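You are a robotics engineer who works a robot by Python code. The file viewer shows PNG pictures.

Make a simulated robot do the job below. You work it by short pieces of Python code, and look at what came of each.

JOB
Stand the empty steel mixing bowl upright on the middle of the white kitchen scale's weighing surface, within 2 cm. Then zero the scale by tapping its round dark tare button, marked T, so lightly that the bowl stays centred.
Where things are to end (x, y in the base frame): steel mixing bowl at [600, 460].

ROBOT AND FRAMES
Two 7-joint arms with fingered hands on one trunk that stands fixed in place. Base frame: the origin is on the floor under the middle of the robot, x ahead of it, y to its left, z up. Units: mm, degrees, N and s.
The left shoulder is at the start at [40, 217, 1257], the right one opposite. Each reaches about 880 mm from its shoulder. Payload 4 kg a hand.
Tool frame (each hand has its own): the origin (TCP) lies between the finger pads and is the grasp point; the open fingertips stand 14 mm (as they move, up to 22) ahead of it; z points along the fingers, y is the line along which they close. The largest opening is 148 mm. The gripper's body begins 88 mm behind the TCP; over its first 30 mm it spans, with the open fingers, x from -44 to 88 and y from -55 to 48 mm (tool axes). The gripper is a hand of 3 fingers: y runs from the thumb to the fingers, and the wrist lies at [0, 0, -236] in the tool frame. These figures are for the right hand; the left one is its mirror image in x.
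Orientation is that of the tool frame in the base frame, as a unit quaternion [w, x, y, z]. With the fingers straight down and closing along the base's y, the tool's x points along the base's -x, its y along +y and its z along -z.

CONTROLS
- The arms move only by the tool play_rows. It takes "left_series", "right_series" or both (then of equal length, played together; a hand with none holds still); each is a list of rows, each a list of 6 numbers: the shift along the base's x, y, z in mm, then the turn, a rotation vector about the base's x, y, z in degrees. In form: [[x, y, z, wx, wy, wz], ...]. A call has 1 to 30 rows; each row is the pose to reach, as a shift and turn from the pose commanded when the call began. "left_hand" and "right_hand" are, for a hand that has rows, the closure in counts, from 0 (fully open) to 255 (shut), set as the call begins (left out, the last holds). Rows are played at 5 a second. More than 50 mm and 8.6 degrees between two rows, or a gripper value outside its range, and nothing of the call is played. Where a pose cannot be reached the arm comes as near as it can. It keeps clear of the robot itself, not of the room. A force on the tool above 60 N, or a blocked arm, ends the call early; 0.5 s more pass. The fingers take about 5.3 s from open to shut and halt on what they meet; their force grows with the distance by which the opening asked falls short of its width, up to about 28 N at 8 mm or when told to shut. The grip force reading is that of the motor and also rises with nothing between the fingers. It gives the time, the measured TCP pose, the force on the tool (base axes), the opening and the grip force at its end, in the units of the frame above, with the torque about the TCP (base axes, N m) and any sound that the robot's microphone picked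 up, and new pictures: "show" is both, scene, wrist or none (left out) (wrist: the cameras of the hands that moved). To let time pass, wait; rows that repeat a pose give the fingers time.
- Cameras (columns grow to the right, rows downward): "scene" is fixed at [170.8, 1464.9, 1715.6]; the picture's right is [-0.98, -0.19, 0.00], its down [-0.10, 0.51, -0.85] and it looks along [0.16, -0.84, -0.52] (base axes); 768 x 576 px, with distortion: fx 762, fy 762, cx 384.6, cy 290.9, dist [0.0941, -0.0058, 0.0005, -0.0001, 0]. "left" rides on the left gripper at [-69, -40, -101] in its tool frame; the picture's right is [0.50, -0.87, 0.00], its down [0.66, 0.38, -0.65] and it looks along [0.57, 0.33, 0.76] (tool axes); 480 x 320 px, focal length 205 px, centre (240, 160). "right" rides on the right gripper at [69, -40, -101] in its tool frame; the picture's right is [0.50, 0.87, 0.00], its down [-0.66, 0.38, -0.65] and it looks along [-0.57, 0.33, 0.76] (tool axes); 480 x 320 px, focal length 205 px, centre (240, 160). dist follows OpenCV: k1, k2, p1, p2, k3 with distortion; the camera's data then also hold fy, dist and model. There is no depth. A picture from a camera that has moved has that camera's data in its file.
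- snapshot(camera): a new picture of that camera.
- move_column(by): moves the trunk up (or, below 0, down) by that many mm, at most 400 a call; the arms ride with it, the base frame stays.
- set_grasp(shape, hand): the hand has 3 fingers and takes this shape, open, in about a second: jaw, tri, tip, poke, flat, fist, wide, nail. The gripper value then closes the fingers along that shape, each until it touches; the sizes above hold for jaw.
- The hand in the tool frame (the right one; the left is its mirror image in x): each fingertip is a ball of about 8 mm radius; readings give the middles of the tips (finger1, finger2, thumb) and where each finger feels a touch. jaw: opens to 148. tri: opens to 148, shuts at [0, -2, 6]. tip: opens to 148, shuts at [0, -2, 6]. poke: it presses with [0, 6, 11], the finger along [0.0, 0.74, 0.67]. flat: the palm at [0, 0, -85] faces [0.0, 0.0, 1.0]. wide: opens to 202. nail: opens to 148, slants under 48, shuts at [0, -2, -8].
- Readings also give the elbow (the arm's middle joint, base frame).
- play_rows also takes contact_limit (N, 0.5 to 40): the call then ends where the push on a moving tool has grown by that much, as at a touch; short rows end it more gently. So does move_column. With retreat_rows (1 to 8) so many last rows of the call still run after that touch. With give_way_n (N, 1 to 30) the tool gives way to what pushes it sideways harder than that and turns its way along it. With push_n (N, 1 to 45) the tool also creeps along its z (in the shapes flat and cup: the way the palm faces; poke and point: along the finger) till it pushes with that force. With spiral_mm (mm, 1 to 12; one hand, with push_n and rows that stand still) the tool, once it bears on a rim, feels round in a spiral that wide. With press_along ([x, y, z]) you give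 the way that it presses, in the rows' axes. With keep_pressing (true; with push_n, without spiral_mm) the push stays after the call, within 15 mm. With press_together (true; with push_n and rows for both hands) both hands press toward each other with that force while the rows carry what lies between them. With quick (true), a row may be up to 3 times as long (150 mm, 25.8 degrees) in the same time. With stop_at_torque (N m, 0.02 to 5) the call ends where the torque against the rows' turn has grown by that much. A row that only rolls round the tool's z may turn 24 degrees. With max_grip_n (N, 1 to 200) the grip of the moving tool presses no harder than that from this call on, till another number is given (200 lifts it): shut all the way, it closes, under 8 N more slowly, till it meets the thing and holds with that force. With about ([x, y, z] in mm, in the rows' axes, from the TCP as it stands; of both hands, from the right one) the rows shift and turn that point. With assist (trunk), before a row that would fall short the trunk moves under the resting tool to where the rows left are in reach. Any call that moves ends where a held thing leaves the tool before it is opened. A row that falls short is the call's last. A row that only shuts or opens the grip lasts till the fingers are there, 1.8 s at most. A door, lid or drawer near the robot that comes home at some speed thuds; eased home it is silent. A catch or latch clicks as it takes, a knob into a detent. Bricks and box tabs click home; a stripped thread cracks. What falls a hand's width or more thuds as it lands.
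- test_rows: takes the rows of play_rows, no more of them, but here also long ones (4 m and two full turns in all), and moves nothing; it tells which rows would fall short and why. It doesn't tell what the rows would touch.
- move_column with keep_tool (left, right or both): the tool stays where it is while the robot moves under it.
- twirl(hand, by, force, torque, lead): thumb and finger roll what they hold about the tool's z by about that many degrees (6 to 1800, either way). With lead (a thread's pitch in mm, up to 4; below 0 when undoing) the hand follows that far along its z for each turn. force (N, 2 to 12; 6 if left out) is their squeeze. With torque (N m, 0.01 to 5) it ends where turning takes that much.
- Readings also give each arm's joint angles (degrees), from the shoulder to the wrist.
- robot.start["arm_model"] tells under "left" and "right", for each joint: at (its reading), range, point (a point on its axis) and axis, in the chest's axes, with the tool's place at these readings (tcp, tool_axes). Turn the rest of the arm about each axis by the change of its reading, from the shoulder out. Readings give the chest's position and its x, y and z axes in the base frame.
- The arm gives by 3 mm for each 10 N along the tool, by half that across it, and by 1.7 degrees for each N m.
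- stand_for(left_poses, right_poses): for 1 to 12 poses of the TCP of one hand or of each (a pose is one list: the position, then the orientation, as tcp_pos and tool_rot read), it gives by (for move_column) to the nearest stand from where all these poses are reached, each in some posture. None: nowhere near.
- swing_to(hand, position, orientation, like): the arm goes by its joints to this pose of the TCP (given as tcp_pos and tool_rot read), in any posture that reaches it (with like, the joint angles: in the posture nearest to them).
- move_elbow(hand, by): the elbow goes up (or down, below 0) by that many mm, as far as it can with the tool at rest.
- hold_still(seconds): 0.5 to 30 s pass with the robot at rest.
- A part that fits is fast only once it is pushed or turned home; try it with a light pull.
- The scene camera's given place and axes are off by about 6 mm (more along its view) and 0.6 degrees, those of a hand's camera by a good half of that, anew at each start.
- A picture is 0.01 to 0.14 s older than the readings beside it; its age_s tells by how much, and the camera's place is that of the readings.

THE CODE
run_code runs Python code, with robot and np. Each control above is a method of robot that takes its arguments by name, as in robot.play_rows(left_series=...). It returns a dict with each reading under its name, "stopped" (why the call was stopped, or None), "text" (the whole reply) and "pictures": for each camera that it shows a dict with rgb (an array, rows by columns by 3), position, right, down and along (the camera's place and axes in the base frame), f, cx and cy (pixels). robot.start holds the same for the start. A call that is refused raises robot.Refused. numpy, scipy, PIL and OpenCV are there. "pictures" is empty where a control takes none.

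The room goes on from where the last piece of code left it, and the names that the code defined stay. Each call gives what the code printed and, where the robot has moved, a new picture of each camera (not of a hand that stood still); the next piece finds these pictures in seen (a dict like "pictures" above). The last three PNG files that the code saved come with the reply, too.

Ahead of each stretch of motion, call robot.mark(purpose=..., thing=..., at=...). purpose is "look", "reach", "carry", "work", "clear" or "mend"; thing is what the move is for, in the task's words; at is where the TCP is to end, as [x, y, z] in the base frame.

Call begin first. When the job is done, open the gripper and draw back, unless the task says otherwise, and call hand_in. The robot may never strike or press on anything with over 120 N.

Request:
begin()

```text
The code runs in /workdir/runs/start0.
t: 0.0
left_tcp_pos: [49.1, 607.9, 1077.0]
left_tool_rot: [-0.001, 0.001, 1.0, -0.001]
left_contact_force: [-0.6, 0.4, 0.4]
left_torque: [0.0, 0.02, 0.0]
left_grip_width: 147.8
left_grasp_force: 0.0
left_shape: jaw
left_fingertips: [[-70.8, 41.0, 5.0], [70.7, 40.3, 6.1], [0.3, -82.4, 6.0]]
left_joint angles: [99.3, 40.8, 78.9, 117.3, -62.2, -111.4, -32.7]
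left_elbow: [292.0, 481.0, 1304.9]
right_tcp_pos: [448.7, 64.6, 1131.2]
right_tool_rot: [-0.001, 0.0, 1.0, 0.0]
right_contact_force: [0.0, 1.4, 0.3]
right_torque: [-0.02, 0.02, 0.01]
right_grip_width: 147.8
right_grasp_force: 0.0
right_shape: jaw
right_fingertips: [[71.1, 41.2, 6.1], [-70.7, 41.0, 6.0], [0.2, -82.2, 5.9]]
right_joint angles: [101.5, 3.9, -84.6, 89.5, -118.5, 118.4, 136.9]
right_elbow: [398.6, -212.1, 1335.8]
trunk travel left (down, up): [-427.0, 79.0]
chest position: [4.2, 2.8, 1255.5]
chest axes: [[1.0, 0.0, -0.0038], [0.0, 1.0, -0.0024], [0.0038, 0.0024, 1.0]]
at 0 s; pictures: scene, right, left
```

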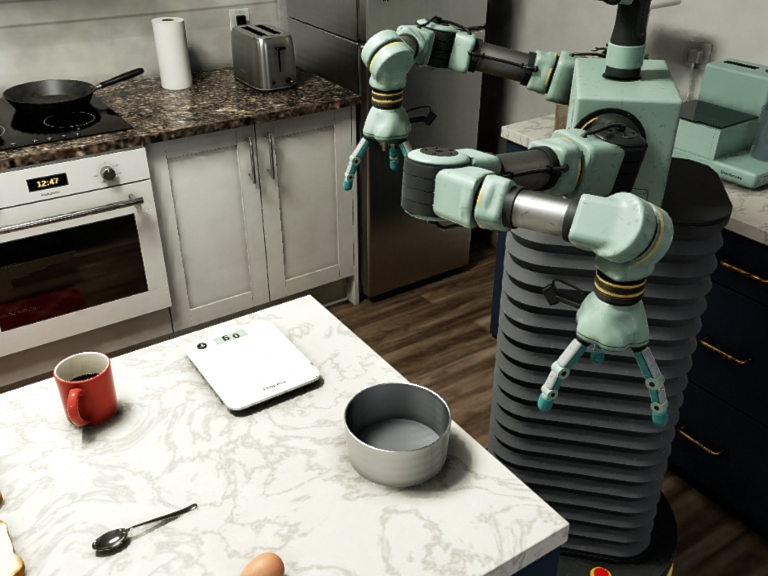

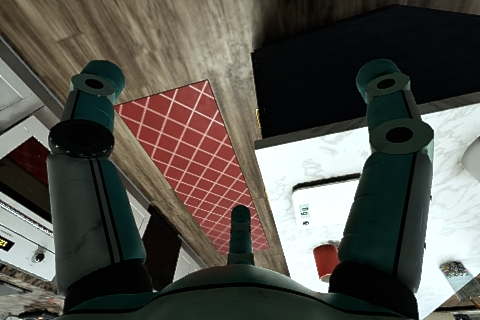

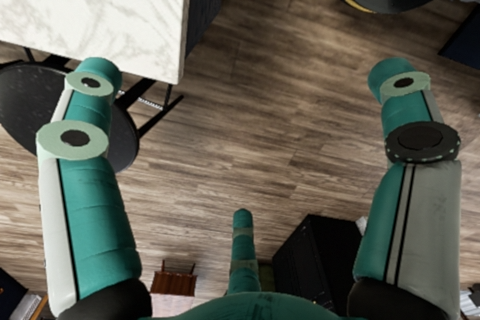

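```python
from PIL import Image
import cv2
S=robot.start
print(S.keys())
for k,p in S['pictures'].items():
    print(k,{a:(b if a!='rgb' else b.shape) for a,b in p.items()})
    Image.fromarray(p['rgb']).save(f'{k}0.png')
print(S['arm_model'])
def crop(p,x0,y0,x1,y1,s,name):
    im=Image.fromarray(p['rgb'] if isinstance(p,dict) else p).crop((x0,y0,x1,y1)).resize(((x1-x0)*s,(y1-y0)*s),Image.BICUBIC); im.save(name)
sc=S['pictures']['scene']
crop(sc,170,300,340,430,6,'a.png')
crop(sc,320,360,480,510,6,'b.png')
crop(S['pictures']['right'],240,80,480,320,4,'c.png')
```

```text
dict_keys(['stopped', 'text', 't', 'left_tcp_pos', 'left_tool_rot', 'left_contact_force', 'left_torque', 'left_grip_width', 'left_grasp_force', 'left_shape', 'left_fingertips', 'left_joint angles', 'left_elbow', 'right_tcp_pos', 'right_tool_rot', 'right_contact_force', 'right_torque', 'right_grip_width', 'right_grasp_force', 'right_shape', 'right_fingertips', 'right_joint angles', 'right_elbow', 'trunk travel left (down, up)', 'chest position', 'chest axes', 'pictures', 'arm_model'])
scene {'position': array([ 170.8, 1464.9, 1715.6]), 'right': array([-0.9815, -0.1915,  0.    ]), 'down': array([-0.0998,  0.5117, -0.8533]), 'along': array([ 0.1634, -0.8375, -0.5214]), 'f': 762.0, 'cx': 384.6, 'cy': 290.9, 'fy': 762.0, 'dist': array([ 0.0941, -0.0058,  0.0005, -0.0001,  0.    ]), 'model': 'radial', 'age_s': 0.063, 'rgb': (576, 768, 3)}
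right {'position': array([ 378.5,   24.1, 1231.7]), 'right': array([-0.4998,  0.8662,  0.0017]), 'down': array([0.6561, 0.3773, 0.6536]), 'along': array([ 0.5655,  0.3277, -0.7569]), 'f': 205.0, 'cx': 240.0, 'cy': 160.0, 'age_s': 0.034, 'rgb': (320, 480, 3)}
left {'position': array([ 118.7,  569.3, 1176.2]), 'right': array([-0.5006, -0.8657,  0.0025]), 'down': array([-0.6532,  0.3795,  0.6552]), 'along': array([-0.5682,  0.3263, -0.7555]), 'f': 205.0, 'cx': 240.0, 'cy': 160.0, 'age_s': 0.042, 'rgb': (320, 480, 3)}
{'left': {'at': [99.28, 40.8, 78.86, 117.29, -62.2, -111.37, -32.69], 'range': [[-66.0, 170.0], [-23.0, 147.0], [-147.0, 147.0], [2.0, 144.0], [-164.0, 164.0], [-164.0, 164.0], [-172.0, 172.0]], 'point': [[35.3, 143.5, 1.3], [35.3, 213.6, 1.5], [117.1, 285.2, 15.3], [288.0, 474.5, 50.3], [215.9, 534.2, 56.5], [39.7, 602.3, 60.1], [40.0, 602.4, 5.1]], 'axis': [[0.0, -1.0, -0.0024], [-0.1651, -0.0023, 0.9863], [-0.7466, -0.6531, -0.1265], [-0.0374, -0.1486, 0.9882], [0.9326, -0.3604, -0.0189], [0.7263, 0.4651, 0.5061], [-0.0059, -0.0035, 1.0]], 'slides': [False, False, False, False, False, False, False], 'tcp': [41.1, 603.1, -175.6], 'tool_axes': [[-1.0, 0.001, -0.0059], [0.001, 1.0, 0.0036], [0.0059, 0.0035, -1.0]]}, 'right': {'at': [101.55, 3.89, -84.56, 89.53, -118.53, 118.36, 136.85], 'range': [[-66.0, 170.0], [-23.0, 147.0], [-147.0, 147.0], [2.0, 144.0], [-164.0, 164.0], [-164.0, 164.0], [-172.0, 172.0]], 'point': [[35.3, -149.4, 0.6], [35.3, -219.5, 0.4], [142.3, -227.0, 22.7], [393.4, -214.6, 78.0], [427.6, -128.7, 93.9], [437.9, 58.8, 114.8], [438.2, 59.0, 59.8]], 'axis': [[0.0, -1.0, -0.0024], [0.2039, 0.0023, -0.979], [0.9767, -0.0683, 0.2033], [-0.2093, -0.0969, 0.973], [0.0547, 0.9924, 0.1106], [-0.6289, 0.5945, -0.5011], [0.0056, 0.0044, -1.0]], 'slides':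 [False, False, False, False, False, False, False], 'tcp': [439.2, 59.8, -120.9], 'tool_axes': [[-1.0, 0.0003, -0.0056], [0.0002, 1.0, 0.0044], [0.0056, 0.0044, -1.0]]}}
at 0 s; pictures: a.png, b.png, c.png
```

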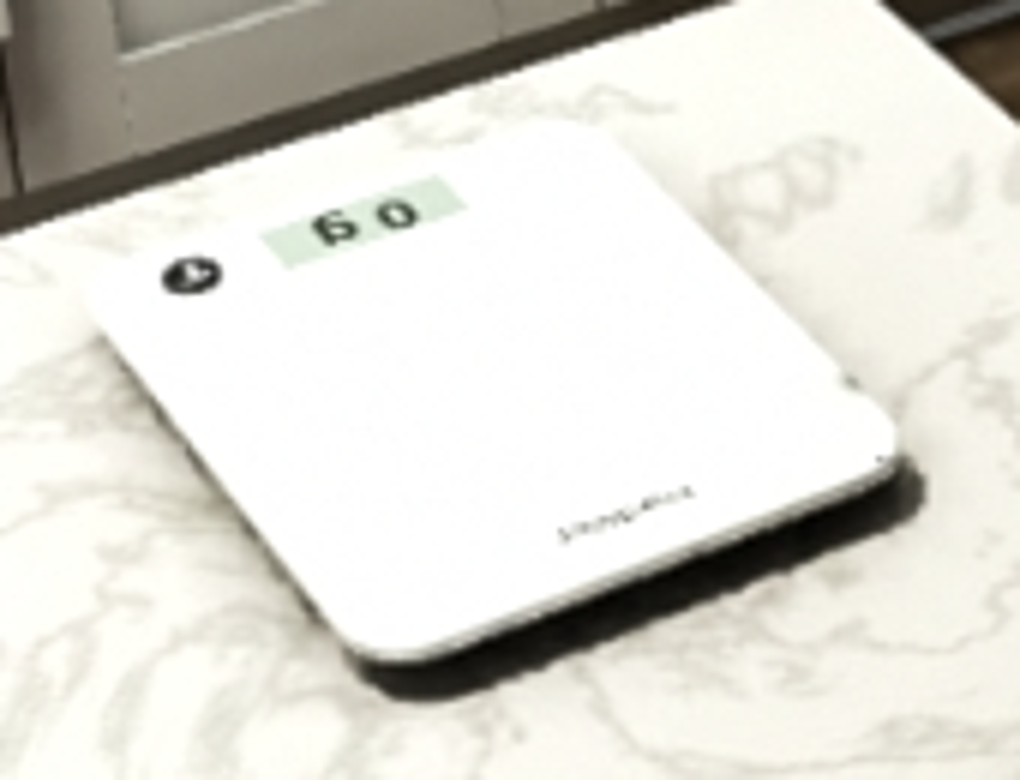

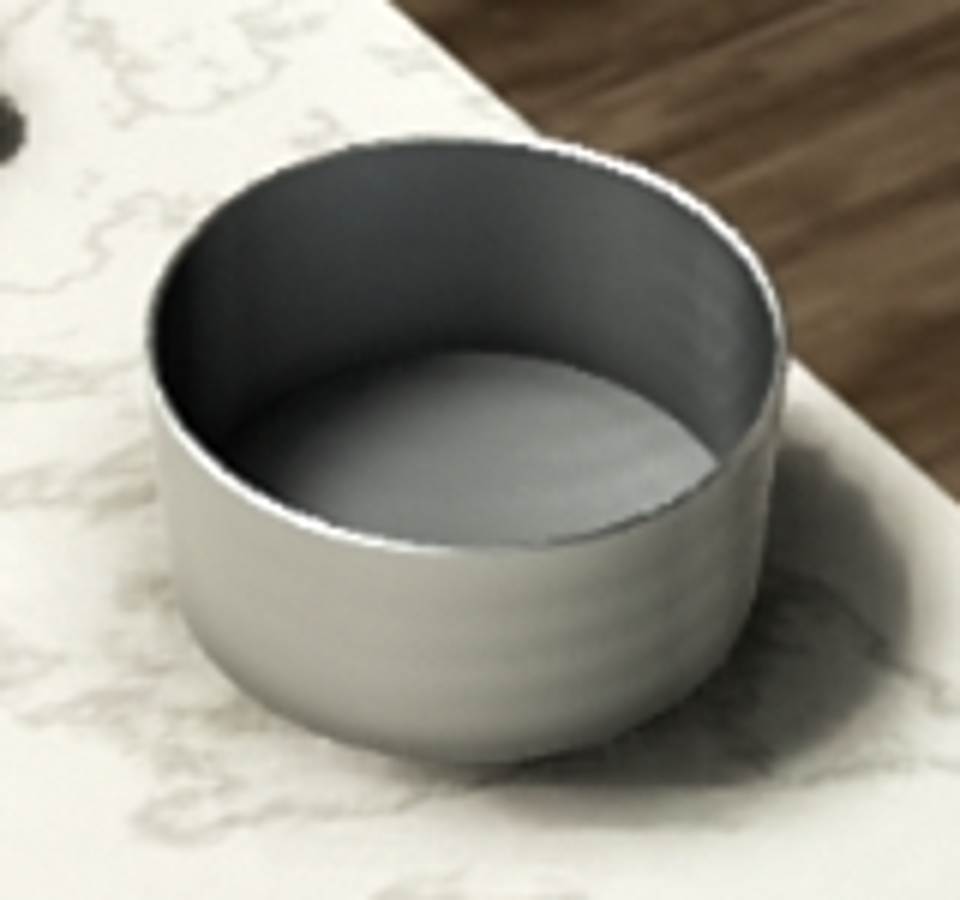

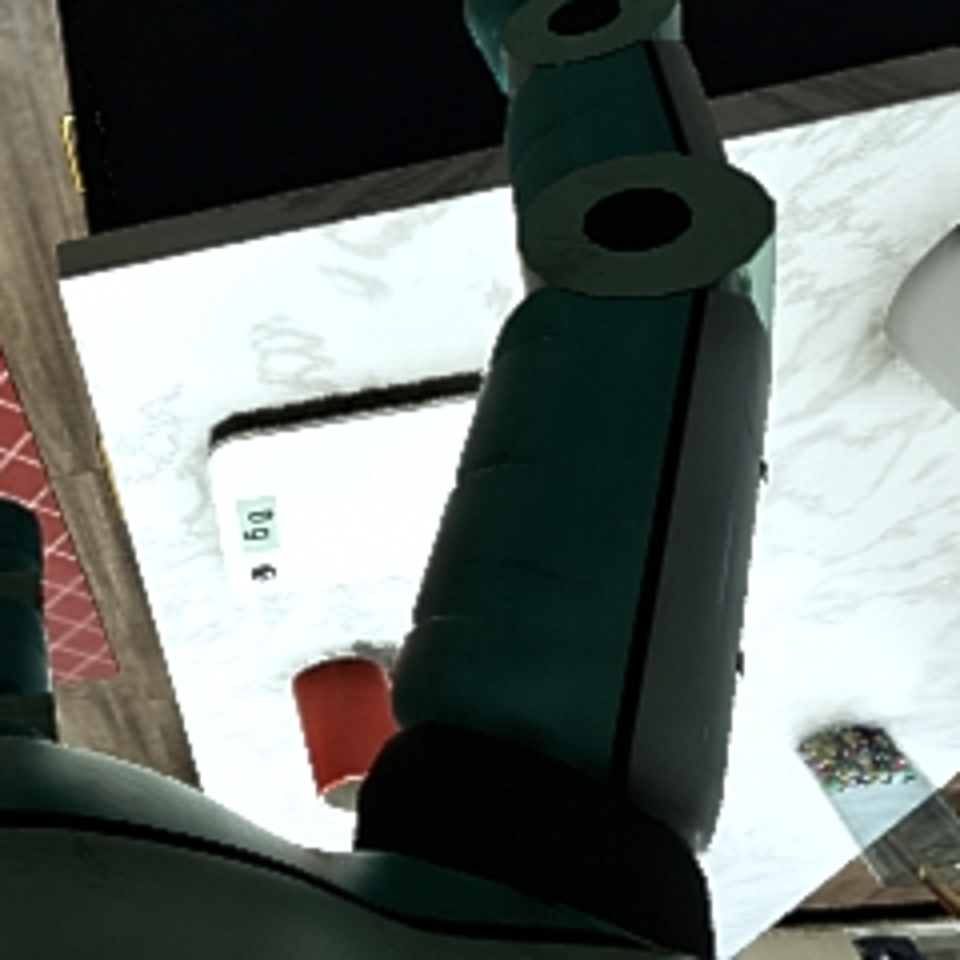

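```python
from scipy.spatial.transform import Rotation as Rot
from scipy.optimize import least_squares
np.set_printoptions(precision=2,suppress=True)
def KD(p):
    return np.array([[p['f'],0,p['cx']],[0,p.get('fy',p['f']),p['cy']],[0,0,1.]]), np.array(p.get('dist',np.zeros(5)),float)
def ray(p,u,v):
    K,D=KD(p)
    x,y=cv2.undistortPoints(np.array([[[u,v]]],float),K,D)[0,0]
    d=x*p['right']+y*p['down']+p['along']
    return np.array(p['position']),d/np.linalg.norm(d)
def onz(p,u,v,z):
    o,d=ray(p,u,v); return o+d*(z-o[2])/d[2]
def proj(p,P):
    K,D=KD(p); P=np.atleast_2d(np.array(P,float))-p['position']
    C=np.c_[P@p['right'],P@p['down'],P@p['along']]
    return cv2.projectPoints(C,np.zeros(3),np.zeros(3),K,D)[0][:,0]
def tri(*obs):
    A=np.zeros((3,3));b=np.zeros(3);R=[]
    for p,u,v in obs:
        o,d=ray(p,u,v);M=np.eye(3)-np.outer(d,d);A+=M;b+=M@o;R.append((M,o))
    X=np.linalg.solve(A,b)
    return X,[round(float(np.linalg.norm(M@(X-o))),1) for M,o in R]
r0=S['pictures']['right'];l0=S['pictures']['left']
print('T',tri((sc,201.8,345.8),(r0,305.75,223)))
print('disp',tri((sc,170+364/6,300+222/6),(r0,240+259/4,80+524/4)))
print('corner',tri((sc,310,295),(r0,255,150)))
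print('corner2',tri((sc,568.5,523),(l0,178,83)))
crop(sc,520,490,600,570,8,'a.png')
crop(l0,140,50,220,120,8,'b.png')
crop(sc,280,270,360,340,8,'c.png')
for n in ['left','right']:
    R=Rot.from_quat(np.roll(S[n+'_tool_rot'],-1))
    T=R.apply(S[n+'_fingertips'])+S[n+'_tcp_pos']
    print(n,T,proj(sc,T),proj(S['pictures'][n],T))
```

```text
T (array([711.68, 426.15, 918.82]), [5.9, 5.9])
disp (array([672.45, 388.47, 917.23]), [6.1, 6.1])
corner (array([583.47, 182.8 , 893.1 ]), [7.1, 7.1])
corner2 (array([ 67.68, 694.83, 894.06]), [2.7, 2.7])
left [[ 119.97  648.75 1071.78]
 [ -21.53  648.33 1070.96]
 [  48.62  525.49 1071.17]] [[540.9  394.65]
 [654.26 409.27]
 [593.3  347.59]] [[102.78  83.  ]
 [241.69 218.34]
 [382.19  82.46]]
right [[ 377.59  105.8  1125.24]
 [ 519.39  105.6  1125.06]
 [ 448.49  -17.6  1125.3 ]] [[414.16 181.36]
 [343.02 175.87]
 [390.03 155.5 ]] [[376.32  84.49]
 [240.   218.6 ]
 [102.72  84.2 ]]
at 0 s; pictures: a.png, b.png, c.png
```

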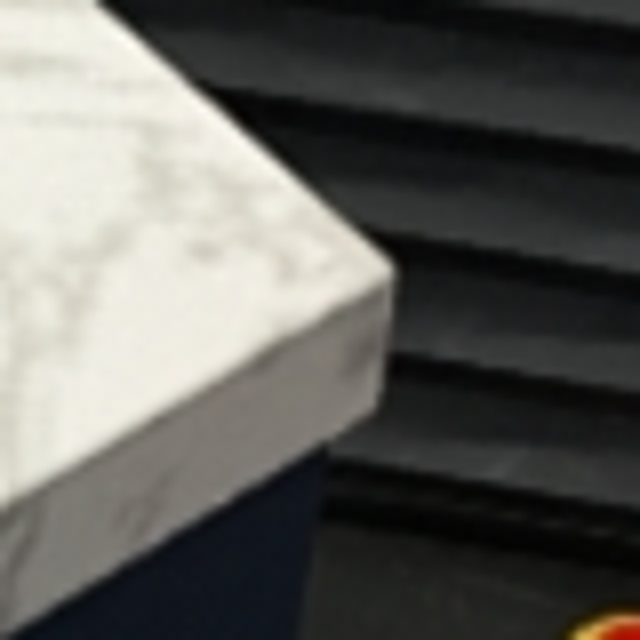

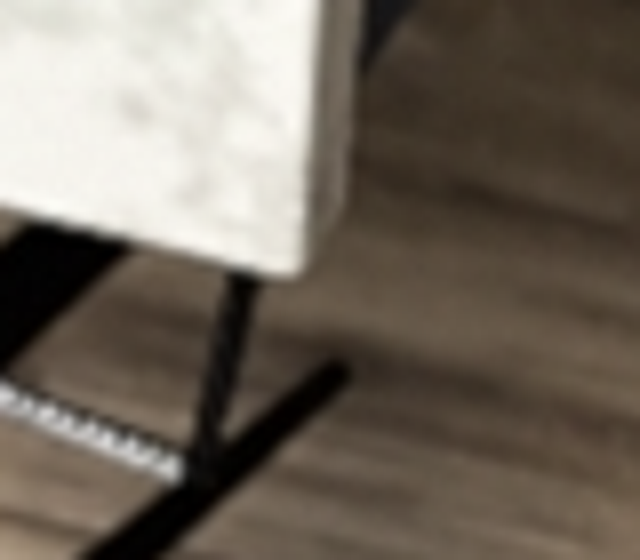

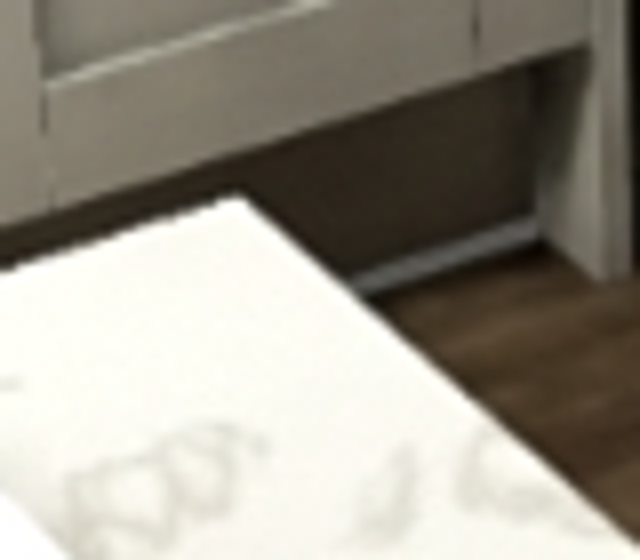

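```python
crop(sc,525,335,685,435,6,'a.png')
crop(sc,330,130,430,200,9,'b.png')
```

```text
at 0 s; pictures: a.png, b.png
```

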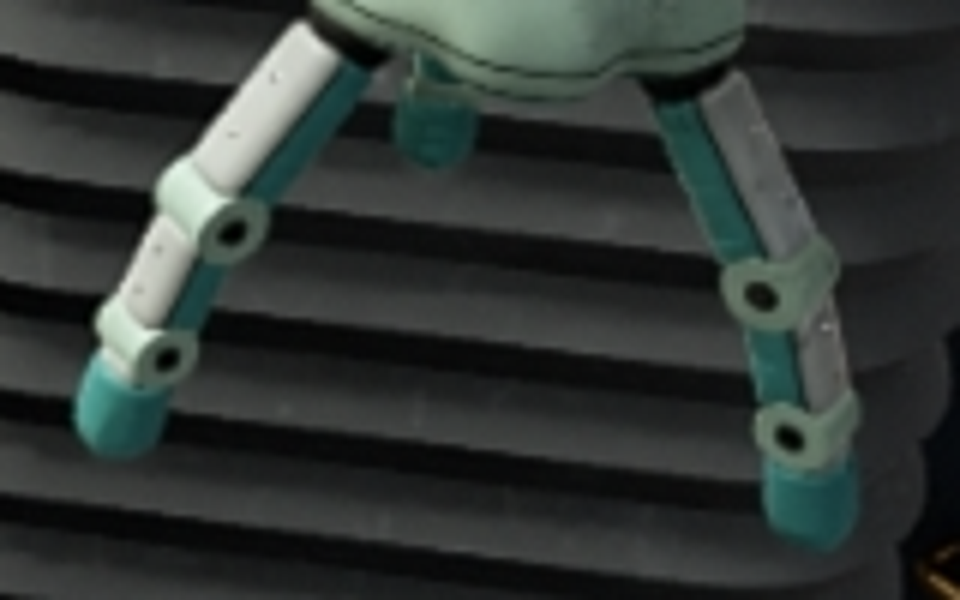

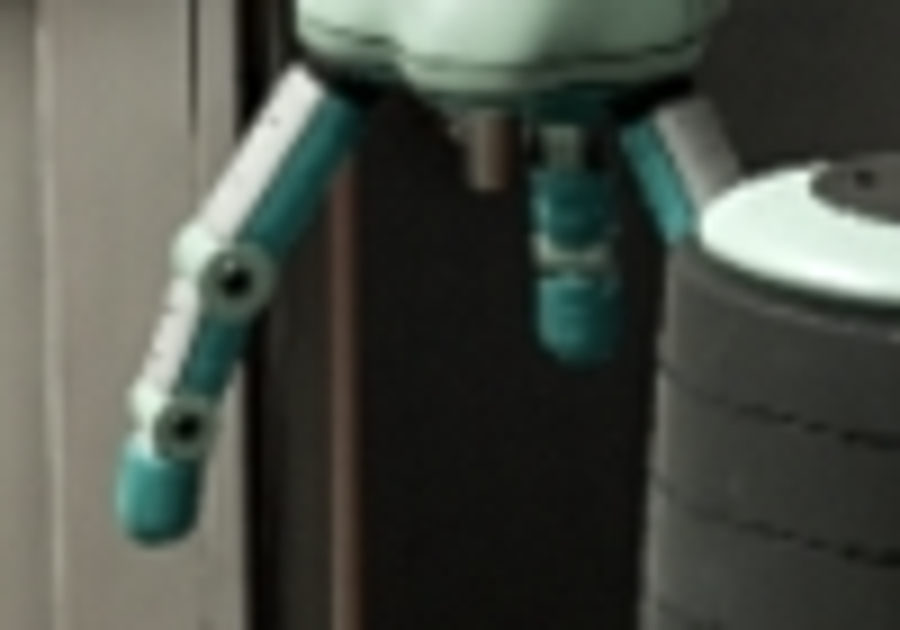

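```python
def RR(q): return Rot.from_quat(np.roll(np.array(q,float),-1))
def tips(r,n): return RR(r[n+'_tool_rot']).apply(r[n+'_fingertips'])+r[n+'_tcp_pos']
def adj(p,x):
    # x: rotvec(deg) and shift in the camera's own axes
    M=np.c_[p['right'],p['down'],p['along']]
    M2=M@Rot.from_rotvec(np.radians(x[:3])).as_matrix()
    q=dict(p);q['right'],q['down'],q['along']=M2.T;q['position']=p['position']+M@x[3:6];return q
TL=tips(S,'left');TR=tips(S,'right')
known=[(sc,TL[0],544.0,404.3),(sc,TL[1],659.8,419.2),(sc,TL[2],597.2,356.3),(sc,TR[1],346.8,185.8),(sc,TR[2],393.7,165.9)]
pts={'T':[('scene',sc,201.3,345.3),('right',r0,305.25,222.5)],
'disp':[('scene',sc,169.5+364/6,299.5+222/6),('right',r0,239.5+259/4,79.5+524/4)],
'c1':[('scene',sc,279.5+240/8,269.5+195/8),('right',r0,254.5,149.5)],
'c2':[('scene',sc,519.5+396/8,489.5+268/8),('left',l0,139.5+302/8,49.5+278/8)]}
def bundle(extra=None):
    names=list(pts)
    x0=np.r_[np.zeros(18),np.concatenate([tri(*[o[1:] for o in pts[n]])[0] for n in names])]
    idx={'scene':0,'left':6,'right':12}
    def f(x):
        r=list(x[:3]/0.5)+list(x[3:6]/[4,4,7])
        for i in(6,12): r+=list(x[i:i+3]/0.3)+list(x[i+3:i+6]/2.5)
        for p,P,u,v in known: r+=list((proj(adj(p,x[:6]),P)[0]-[u,v])/0.8)
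        X={n:x[18+3*i:21+3*i] for i,n in enumerate(names)}
        for n in names:
            for c,p,u,v in pts[n]: r+=list((proj(adj(p,x[idx[c]:idx[c]+6]),X[n])[0]-[u,v])/0.6)
        r.append((X['c1'][2]-X['c2'][2])/1.)
        r.append((X['T'][2]-X['disp'][2]-1)/1.)
        if extra: r+=extra(X)
        return np.array(r)
    s=least_squares(f,x0)
    cal={c:s.x[i:i+6] for c,i in idx.items()}
    X={n:s.x[18+3*i:21+3*i] for i,n in enumerate(names)}
    print(cal,X,s.fun,sep='\n');return cal,X
cal,X=bundle()
sca=adj(sc,cal['scene'])
rim=np.array([(148,330),(175,250),(250,183),(350,148),(450,138),(550,143),(650,175),(730,230),(775,295),(786,350),(770,415),(720,475),(650,520),(550,548),(450,553),(350,540),(250,495),(180,425)])/6+[319.5,359.5]
def fitc(P):
    s=least_squares(lambda c:np.hypot(P[:,0]-c[0],P[:,1]-c[1])-c[2],[*P[:,:2].mean(0),80]);return s.x,np.std(s.fun)
for z in(960,970,980,990,1000):
    print(z,fitc(np.array([onz(sca,u,v,z) for u,v in rim])))
flo=np.array([(235,430),(300,385),(400,357),(480,351),(560,362),(640,395),(715,460)])/6+[319.5,359.5]
for z in(890,900,910):
    print(z,fitc(np.array([onz(sca,u,v,z) for u,v in flo])))
for u,v in[(70,272),(580,100),(920,455),(370,675)]:
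    print(onz(sca,169.5+u/6,299.5+v/6,X['disp'][2]))
```

```text
{'scene': array([ 0.76, -0.28, -0.  ,  0.5 ,  1.31,  0.64]), 'left': array([-0.02, -0.01, -0.01, -0.13,  0.34,  0.09]), 'right': array([-0.25, -0.15,  0.08, -1.28,  1.98, -0.08])}
{'T': array([716.38, 417.92, 929.1 ]), 'disp': array([676.92, 380.06, 928.07]), 'c1': array([586.69, 175.61, 909.1 ]), 'c2': array([ 71.91, 690.52, 909.04])}
[ 1.51 -0.55 -0.01  0.12  0.33  0.09 -0.08 -0.02 -0.03 -0.05  0.14  0.03
 -0.84 -0.5   0.28 -0.51  0.79 -0.03  1.04 -0.11 -1.01 -0.13  0.2   0.91
 -0.33 -0.36 -0.29 -0.82  0.11  0.14 -0.13  0.19  0.07  0.04 -0.04  0.13
  0.14  0.17 -0.11  0.13 -0.02 -0.04 -0.02  0.04  0.06  0.03]
960 (array([329.92, 576.35,  80.87]), np.float64(0.742569562704634))
970 (array([327.81, 588.13,  79.79]), np.float64(0.7327230351884669))
980 (array([325.69, 599.92,  78.72]), np.float64(0.7228765076723049))
990 (array([323.57, 611.7 ,  77.65]), np.float64(0.7130299801561611))
1000 (array([321.46, 623.48,  76.58]), np.float64(0.7031834526400034))
890 (array([330.47, 574.31,  73.57]), np.float64(0.3438541073741956))
900 (array([328.52, 585.11,  72.68]), np.float64(0.33968184769977916))
910 (array([326.58, 595.92,  71.78]), np.float64(0.3355095880252433))
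[753.1  421.76 928.07]
[635.14 301.69 928.07]
[479.46 461.81 928.07]
[596.84 581.85 928.07]
at 0 s; pictures: none, as the robot has not moved
```

```python
def toolcam(n):
    s=-1 if n=='left' else 1
    p=S['pictures'][n];R=RR(S[n+'_tool_rot']).inv()
    q=dict(p);q['position']=R.apply(p['position']-S[n+'_tcp_pos'])
    for k in('right','down','along'):q[k]=R.apply(p[k])
    return q
lt=toolcam('left')
for xx in(-10,-12,-14):
  for u,v in[(403,83),(427,138)]:
    o,d=ray(lt,u,v);print(xx,o+d*(xx-o[0])/d[0])
crop(l0,320,40,480,320,4,'a.png')
AM=S['arm_model']['left']
def fk(q,chest=None,axes=None):
    chest=np.array(S['chest position'] if chest is None else chest);A=np.array(S['chest axes'] if axes is None else axes).T
    R=np.eye(3);t=np.zeros(3);P=[]
    for i in range(7):
        a=np.array(AM['axis'][i]);a=a/np.linalg.norm(a);p=np.array(AM['point'][i])
        P.append(R@p+t)
        Ri=Rot.from_rotvec(a*np.radians(q[i]-AM['at'][i])).as_matrix()
        t=t+R@(p-Ri@p);R=R@Ri
    return A@(R@AM['tcp']+t)+chest, A@R@np.array(AM['tool_axes']).T,[A@p+chest for p in P]
print(fk(S['left_joint angles']))
print('mug',onz(sca,93,412,909),'egg',onz(sca,264,570,930),'spoon',onz(sca,195,507,915))
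p0=np.array(S['left_tcp_pos'])
for yaw in(-30,0,30,60):
    rows=[[*(np.array([326,598,1050])-p0),0,0,yaw],[*(np.array([326,598,970])-p0),0,0,yaw],[*(np.array([326,598,1030])-p0),0,0,yaw],[*(np.array([600,460,1030])-p0),0,0,yaw],[*(np.array([600,460,990])-p0),0,0,yaw]]
    print(yaw,robot.test_rows(left_series=rows)['text'])
# overlay bowl hypotheses on right camera
ra=adj(r0,cal['right'])
def overlay(p,box,s,curves,name):
    x0,y0,x1,y1=box
    im=np.array(Image.fromarray(p['rgb']).crop(box).resize(((x1-x0)*s,(y1-y0)*s),Image.BICUBIC))
    for P,c in curves:
        for u,v in proj(p,P):
            if abs(u)<5000 and abs(v)<5000: cv2.circle(im,(int((u+.5-x0)*s),int((v+.5-y0)*s)),2,c,-1)
    Image.fromarray(im).save(name)
def circ(x,y,z,r,n=72):
    a=np.linspace(0,2*np.pi,n,endpoint=False);return np.c_[x+r*np.cos(a),y+r*np.sin(a),np.full(n,z)]
cv=[(circ(325.7,600,980,78.7),(255,0,0)),(circ(325.7,600,920,76),(0,255,0)),(circ(325.7,600,909,65),(0,0,255))]
overlay(sca,(320,360,480,510),6,cv,'b.png');overlay(ra,(420,110,520,210),8,cv,'c.png')
```

```text
-10 [-10.   -80.42 -16.24]
-10 [-10.   -70.17 -47.63]
-12 [-12.   -79.01 -19.03]
-12 [-12.   -69.11 -49.37]
-14 [-14.   -77.61 -21.82]
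-14 [-14.   -68.05 -51.1 ]
(array([  44.85,  605.25, 1078.09]), array([[-1.,  0.,  0.],
       [ 0.,  1.,  0.],
       [-0.,  0., -1.]]), [array([  39.5 ,  146.3 , 1256.32]), array([  39.51,  216.4 , 1256.35]), array([ 121.35,  288.04, 1269.7 ]), array([ 292.38,  477.42, 1303.63]), array([ 220.29,  537.14, 1309.87]), array([  44.09,  605.23, 1313.8 ]), array([  44.24,  605.15, 1258.8 ])])
mug [825.24 600.25 909.  ] egg [444.81 860.54 930.  ] spoon [578.18 767.01 915.  ]
-30 every row is in reach
left fingertips at the last pose, as now bent (base frame): [[681.0, 459.0, 985.0], [558.0, 530.0, 985.0], [558.0, 388.0, 985.0]]
0 every row is in reach
left fingertips at the last pose, as now bent (base frame): [[670.0, 500.0, 985.0], [528.0, 500.0, 985.0], [599.0, 377.0, 985.0]]
30 every row is in reach
left fingertips at the last pose, as now bent (base frame): [[640.0, 530.0, 985.0], [517.0, 459.0, 985.0], [640.0, 388.0, 985.0]]
60 every row is in reach
left fingertips at the last pose, as now bent (base frame): [[599.0, 541.0, 985.0], [528.0, 418.0, 985.0], [670.0, 418.0, 985.0]]
at 0 s; pictures: scene, a.png, b.png, c.png
```

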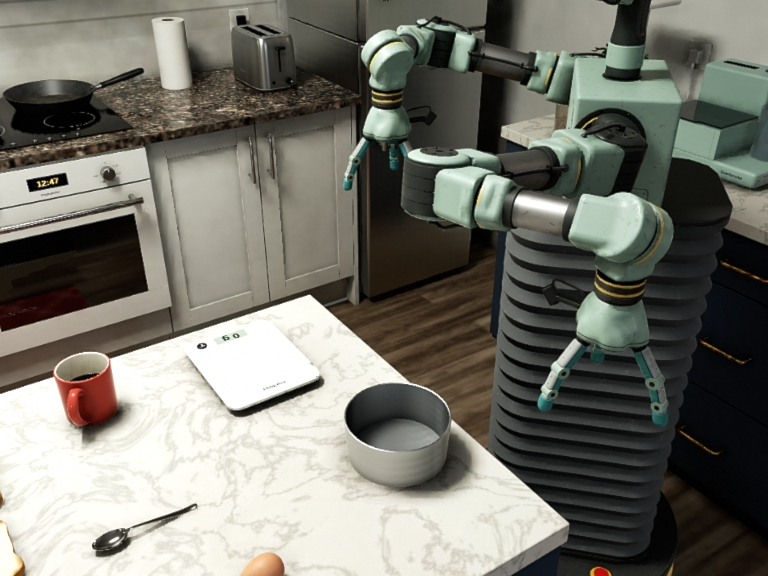

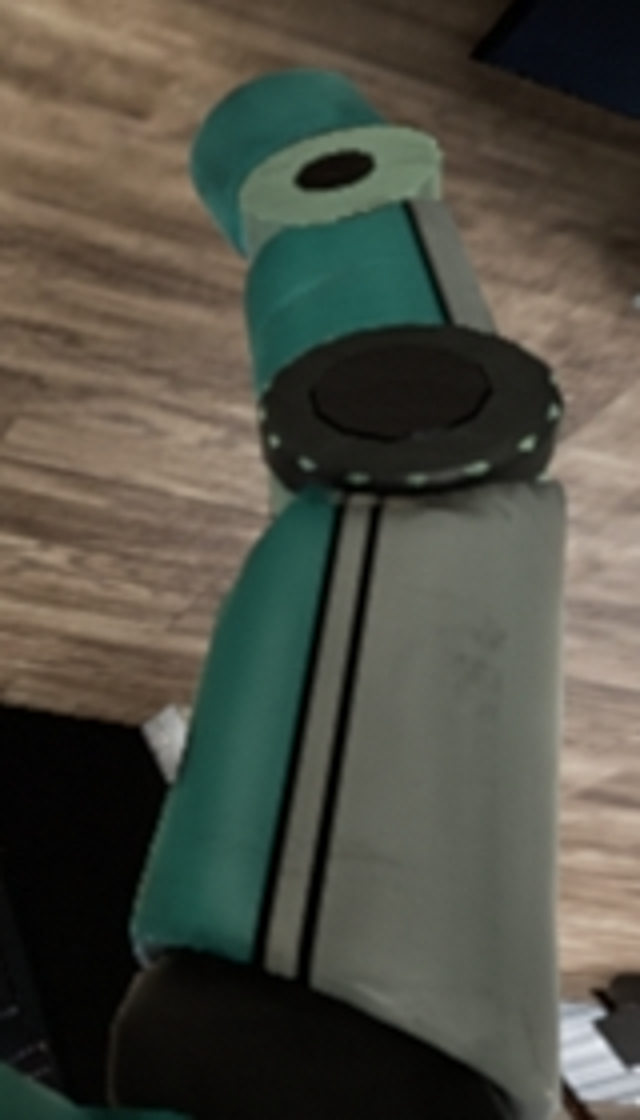

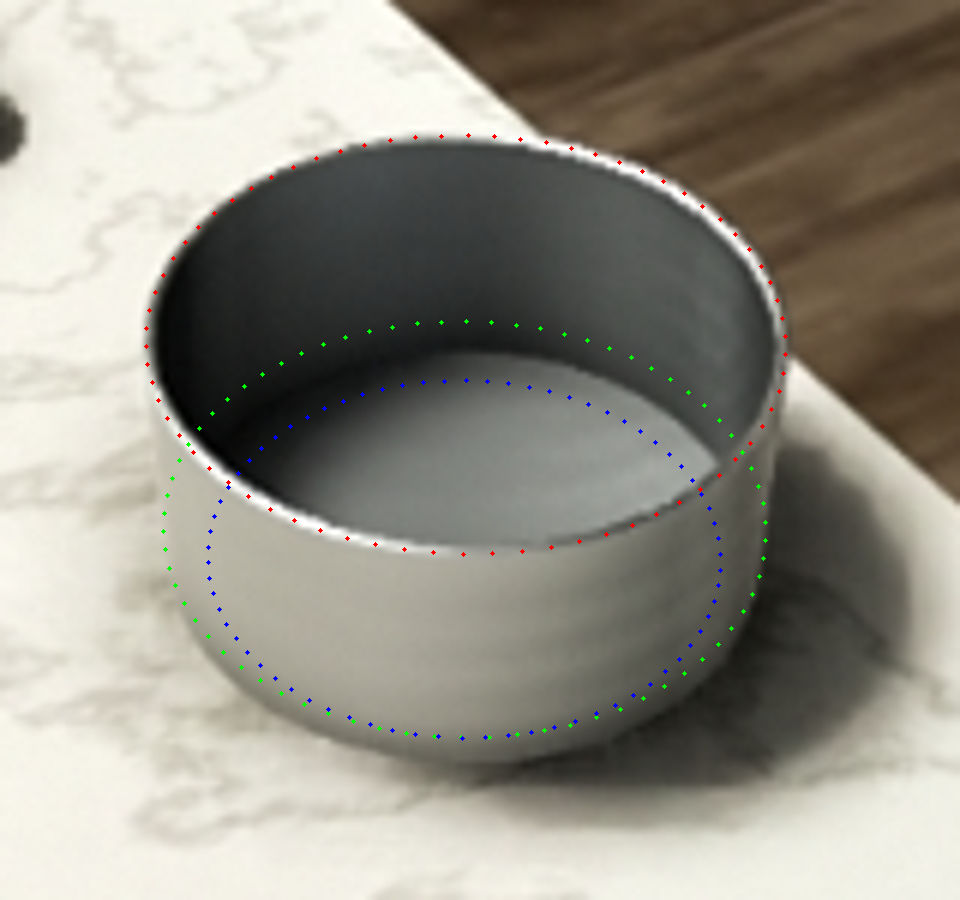

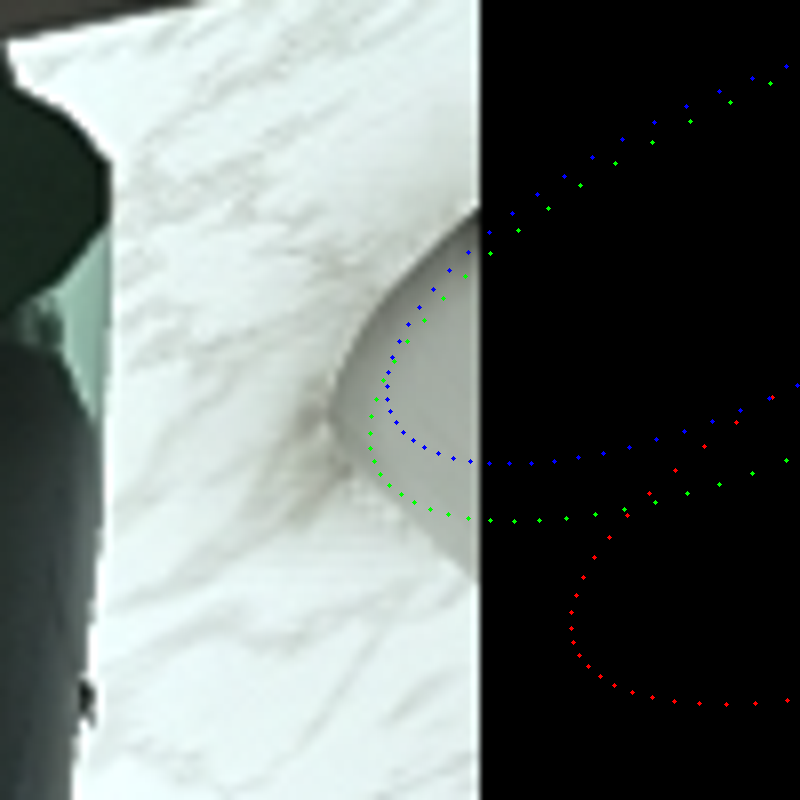

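```python
def ease(n):
    t=np.arange(1,n+1)/n;return t*t*(3-2*t)
def line(d,w=(0,0,0),n=None):
    d=np.array(d,float);w=np.array(w,float)
    if n is None:n=int(max(3,np.ceil(1.5*np.linalg.norm(d)/42),np.ceil(1.5*np.linalg.norm(w)/7.5)))
    return [[*map(float,d*s),*map(float,w*s)] for s in ease(n)]
def brief(r):
    print('\n'.join(l for l in r['text'].split('\n') if not l.startswith('right_')))
robot.mark(purpose='reach',thing='steel mixing bowl',at=[326,599,972])
r=robot.set_grasp(shape='wide',hand='left');brief(r)
r=robot.play_rows(left_series=line(np.array([326,599,1035])-r['left_tcp_pos']),show='both');brief(r)
r1=r
```

```text
t: 0.9
left_tcp_pos: [48.9, 607.6, 1077.1]
left_tool_rot: [-0.002, 0.001, 1.0, -0.001]
left_contact_force: [0.9, 0.2, 0.1]
left_torque: [0.03, 0.01, -0.02]
left_grip_width: 202.0
left_grasp_force: 0.1
left_shape: wide
left_fingertips: [[-94.9, 55.2, -12.1], [95.0, 54.8, -12.3], [-0.4, -108.5, -13.3]]
left_joint angles: [99.3, 40.8, 78.8, 117.3, -62.3, -111.4, -32.7]
left_elbow: [291.3, 477.0, 1304.3]
trunk travel left (down, up): [-427.0, 79.0]
chest position: [4.1, 2.7, 1255.5]
chest axes: [[1.0, 0.0, -0.0038], [0.0, 1.0, -0.0023], [0.0038, 0.0023, 1.0]]
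t: 4.5
left_tcp_pos: [324.8, 599.5, 1035.4]
left_tool_rot: [-0.001, 0.001, 1.0, -0.001]
left_contact_force: [0.4, -0.4, 0.2]
left_torque: [0.02, 0.03, 0.02]
left_grip_width: 202.0
left_grasp_force: 0.1
left_shape: wide
left_fingertips: [[-95.4, 55.1, -12.2], [96.0, 54.7, -12.3], [0.2, -108.4, -12.8]]
left_joint angles: [97.7, 12.9, 93.8, 97.7, -65.5, -100.7, 11.0]
left_elbow: [385.6, 328.6, 1304.2]
left joints allow a turn about the tool's z of: [230.0, -160.0]
trunk travel left (down, up): [-427.0, 79.0]
chest position: [5.6, 3.5, 1256.6]
chest axes: [[1.0, 0.0, -0.0047], [0.0, 1.0, -0.0018], [0.0047, 0.0018, 1.0]]
at 4 s; pictures: scene, left
```

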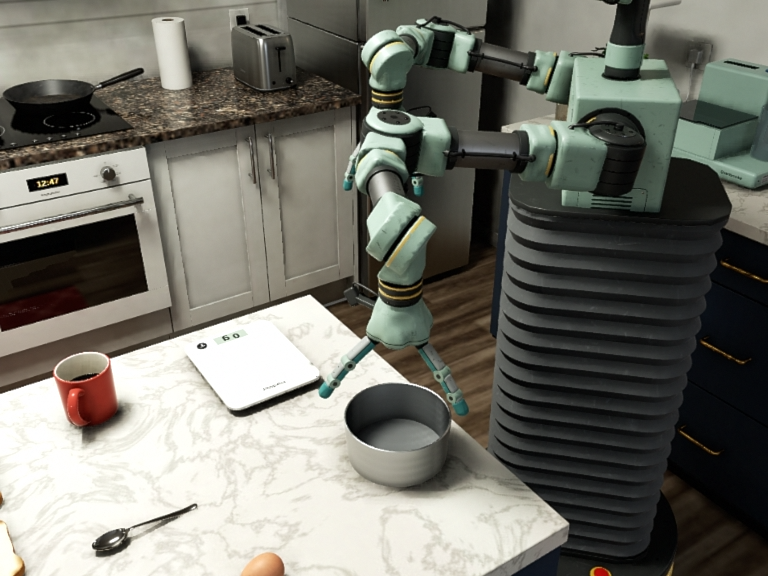

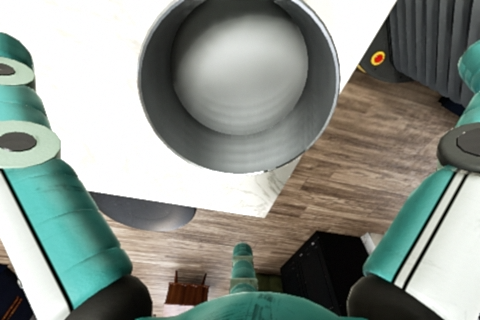

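```python
l1=seen['left'];s1=seen['scene']
cv=[(circ(325.7,600,980,78.7),(255,0,0)),(circ(325.7,600,912,71.7),(0,0,255))]
overlay(adj(l1,cal['left']),(120,0,370,230),4,cv,'a.png')
overlay(adj(s1,cal['scene']),(300,330,490,430),5,[(tips(r1,'left'),(255,0,0))],'b.png')
```

```text
at 4 s; pictures: a.png, b.png
```

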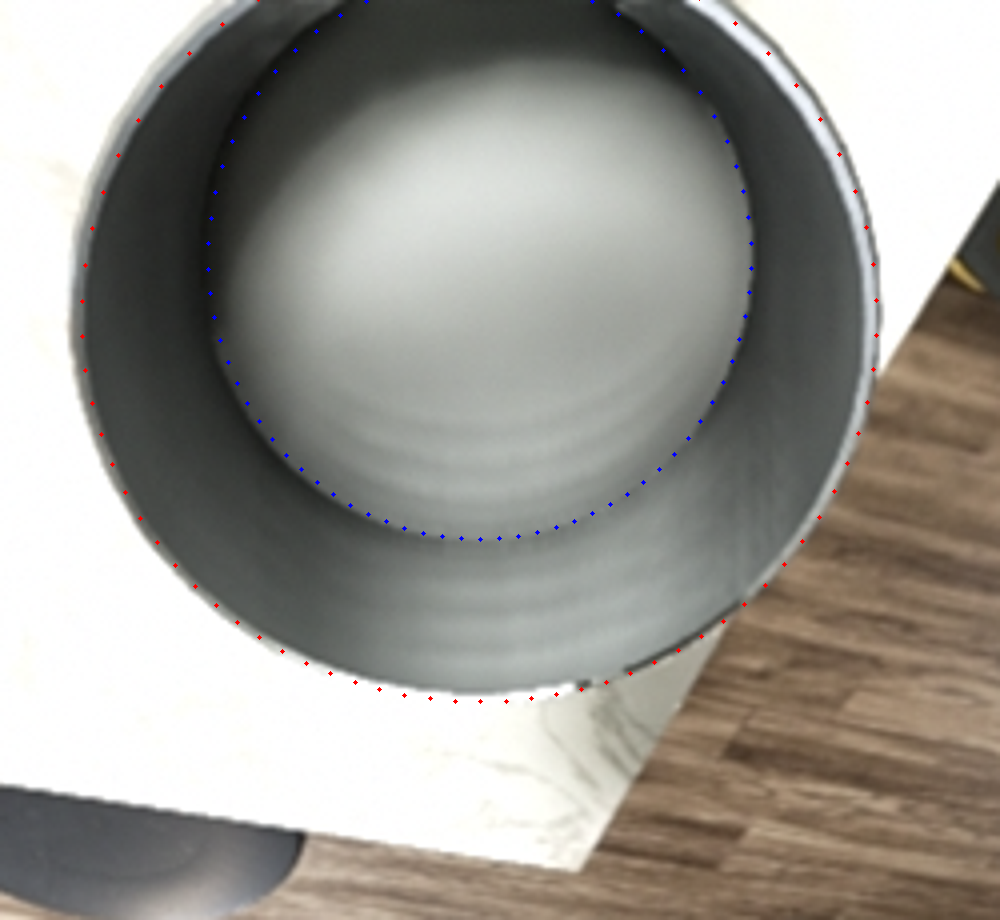

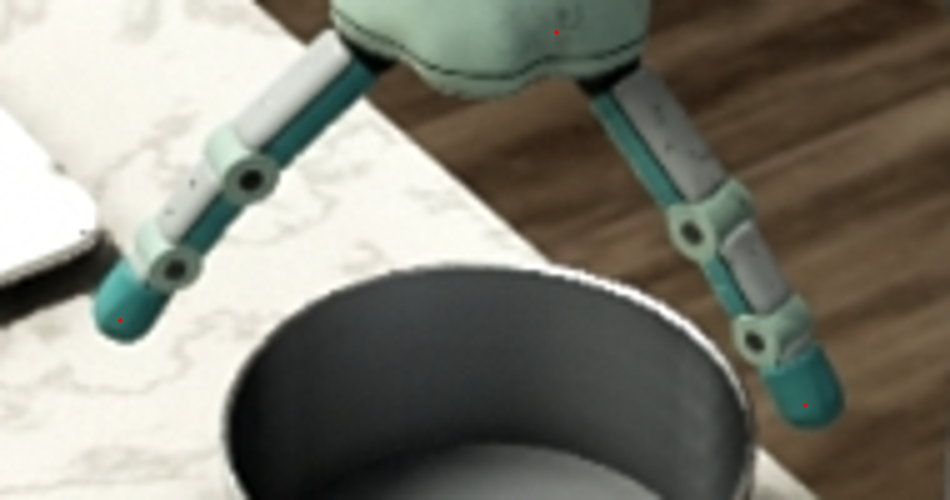

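```python
la=adj(l1,cal['left'])
rimL=np.array([(228,0),(150,75),(95,175),(70,300),(85,410),(140,525),(220,612),(585,690),(680,655),(790,562),(860,435),(882,310),(860,180),(800,75),(722,0)])/4+[119.5,-.5]
def f(c):
    A=np.array([onz(sca,u,v,c[2]) for u,v in rim]+[onz(la,u,v,c[2]) for u,v in rimL])
    return np.hypot(A[:,0]-c[0],A[:,1]-c[1])-c[3]
s=least_squares(f,[326,600,980,79]);B=s.x;print(B,s.fun.std(),fitc(np.array([onz(la,u,v,B[2]) for u,v in rimL])))
assert np.linalg.norm(B-[326,600,981,79])<7
tgt=np.array([B[0],B[1],B[2]-23])
robot.mark(purpose='reach',thing='steel mixing bowl',at=tgt.round().tolist())
r=robot.play_rows(left_series=line(tgt-r1['left_tcp_pos'],n=7),left_hand=20,show='both');brief(r);r2=r
```

```text
[326.07 600.2  980.34  79.22] 0.8511947682750096 (array([326.43, 600.07,  79.77]), np.float64(0.34842134158620097))
t: 6.2
left_tcp_pos: [327.7, 597.9, 959.9]
left_tool_rot: [-0.002, 0.001, 1.0, -0.001]
left_contact_force: [-0.3, 0.4, -0.3]
left_torque: [-0.01, -0.03, -0.02]
left_grip_width: 186.8
left_grasp_force: 0.0
left_shape: wide
left_fingertips: [[-87.4, 50.7, -7.2], [88.4, 49.6, -7.0], [0.1, -100.4, -7.5]]
left_joint angles: [89.7, 13.5, 100.8, 96.6, -59.6, -95.1, 8.3]
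left_elbow: [387.3, 330.9, 1249.6]
left joints allow a turn about the tool's z of: [230.0, -170.0]
trunk travel left (down, up): [-427.0, 79.0]
chest position: [5.6, 3.6, 1256.6]
chest axes: [[1.0, 0.0, -0.0047], [0.0, 1.0, -0.0019], [0.0047, 0.0019, 1.0]]
at 6 s; pictures: scene, left
```

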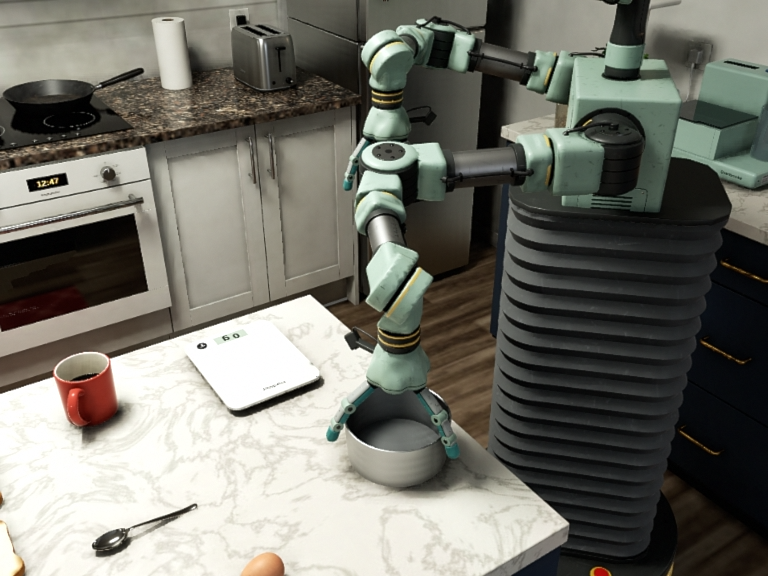

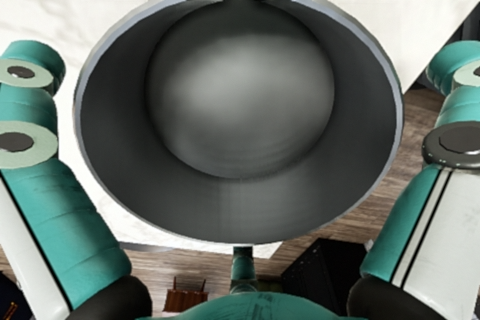

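```python
l2=seen['left']
er=np.array([-.866,.5,0]);en=np.array([-.5,-.866,0])
def fj(u,v,off=12):
    o,d=ray(lt,u,v);P=o+d*(off-o@en)/(d@en);return np.array([P@er,P[2]])
print('jaw',fj(89,82),fj(75,138));print('wide0',fj(4,70),fj(17,141));print('now',fj(20,72),fj(11,141))
overlay(adj(l2,cal['left']),(0,0,480,320),2,[(circ(*B),(255,0,0))],'a.png')
crop(seen['scene'],310,360,480,500,6,'b.png')
```

```text
jaw [ 77.97 -17.01] [ 66.41 -47.65]
wide0 [ 95.63 -30.78] [ 75.52 -55.6 ]
now [ 92.95 -28.5 ] [ 76.38 -56.2 ]
at 6 s; pictures: a.png, b.png
```

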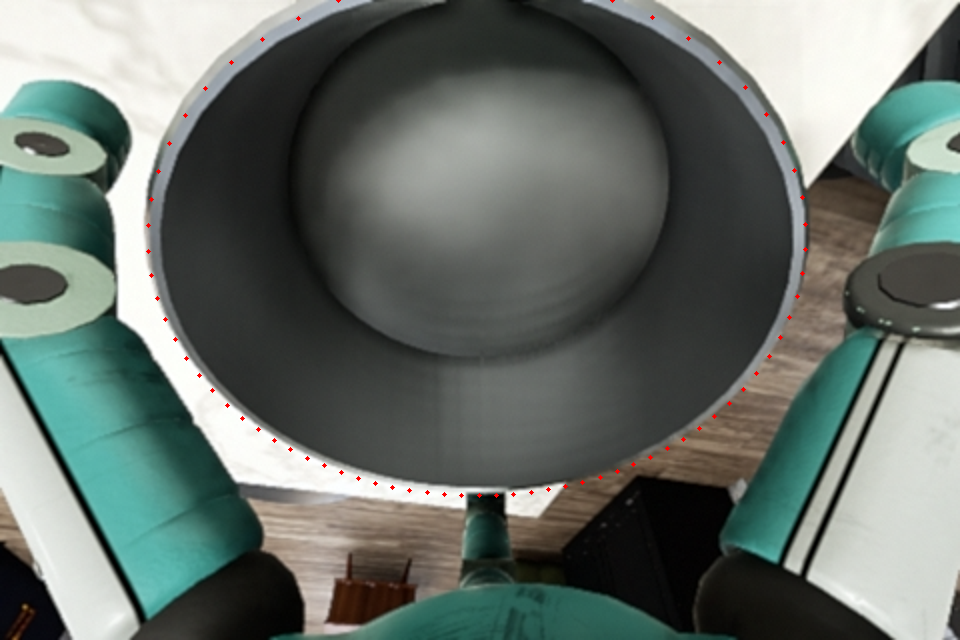

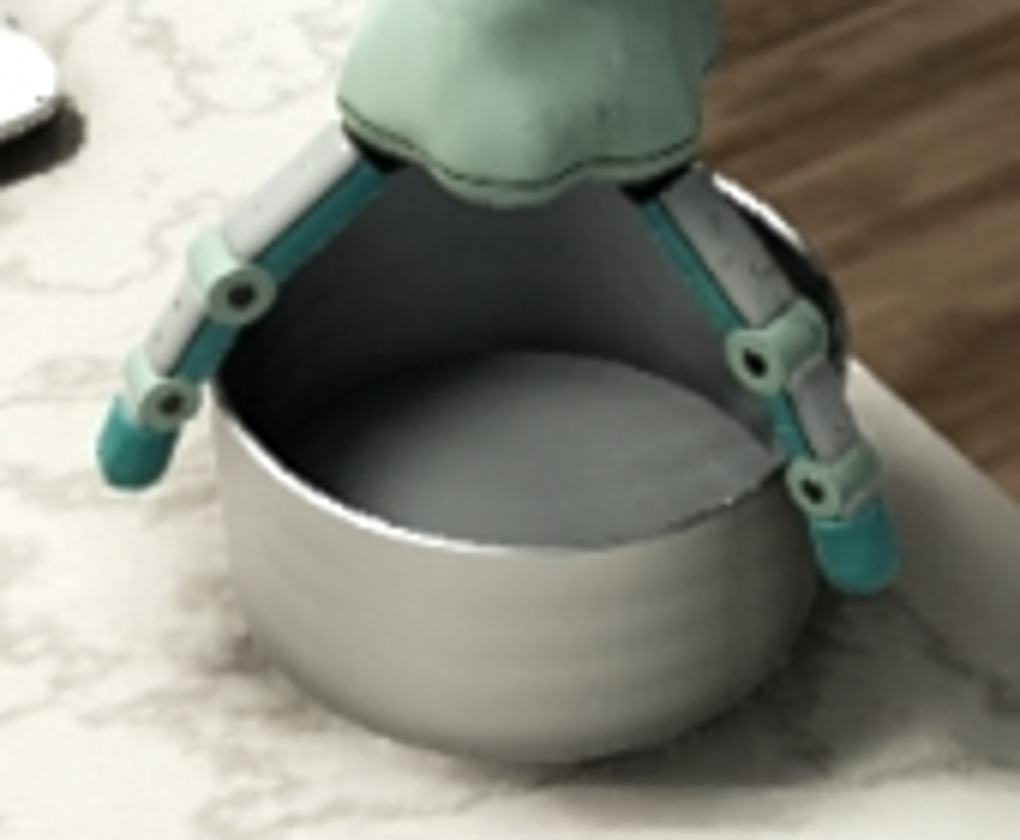

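```python
robot.mark(purpose='reach',thing='steel mixing bowl',at=[326,600,960])
r=robot.play_rows(left_series=[[-1,1.5,0,0,0,0]]*5,left_hand=255,show='both');brief(r);r3=r
crop(r['pictures']['scene'],310,360,480,500,6,'b.png')
```

```text
t: 7.7
left_tcp_pos: [325.4, 600.2, 959.2]
left_tool_rot: [-0.001, 0.0, 1.0, 0.0]
left_contact_force: [-0.3, 1.5, 2.7]
left_mean force: [0.09, 0.21, 0.62]
left_torque: [0.04, 0.03, -0.02]
left_grip_width: 169.6
left_grasp_force: 4.2
left_shape: wide
left_fingertips: [[-78.6, 45.0, 0.2], [78.1, 45.3, 0.2], [-0.2, -86.8, 1.7]]
left_touch: [[-70.0, 40.3, -20.9], [68.0, 40.7, -19.6], [-0.8, -76.5, -20.9]]
left_joint angles: [89.7, 13.8, 100.7, 96.5, -59.6, -95.2, 8.2]
left_elbow: [389.2, 332.7, 1247.2]
left joints allow a turn about the tool's z of: [230.0, -170.0]
trunk travel left (down, up): [-427.0, 79.0]
chest position: [5.5, 3.6, 1256.6]
chest axes: [[1.0, 0.0, -0.0046], [0.0, 1.0, -0.0019], [0.0046, 0.0019, 1.0]]
at 8 s; pictures: scene, left, b.png
```

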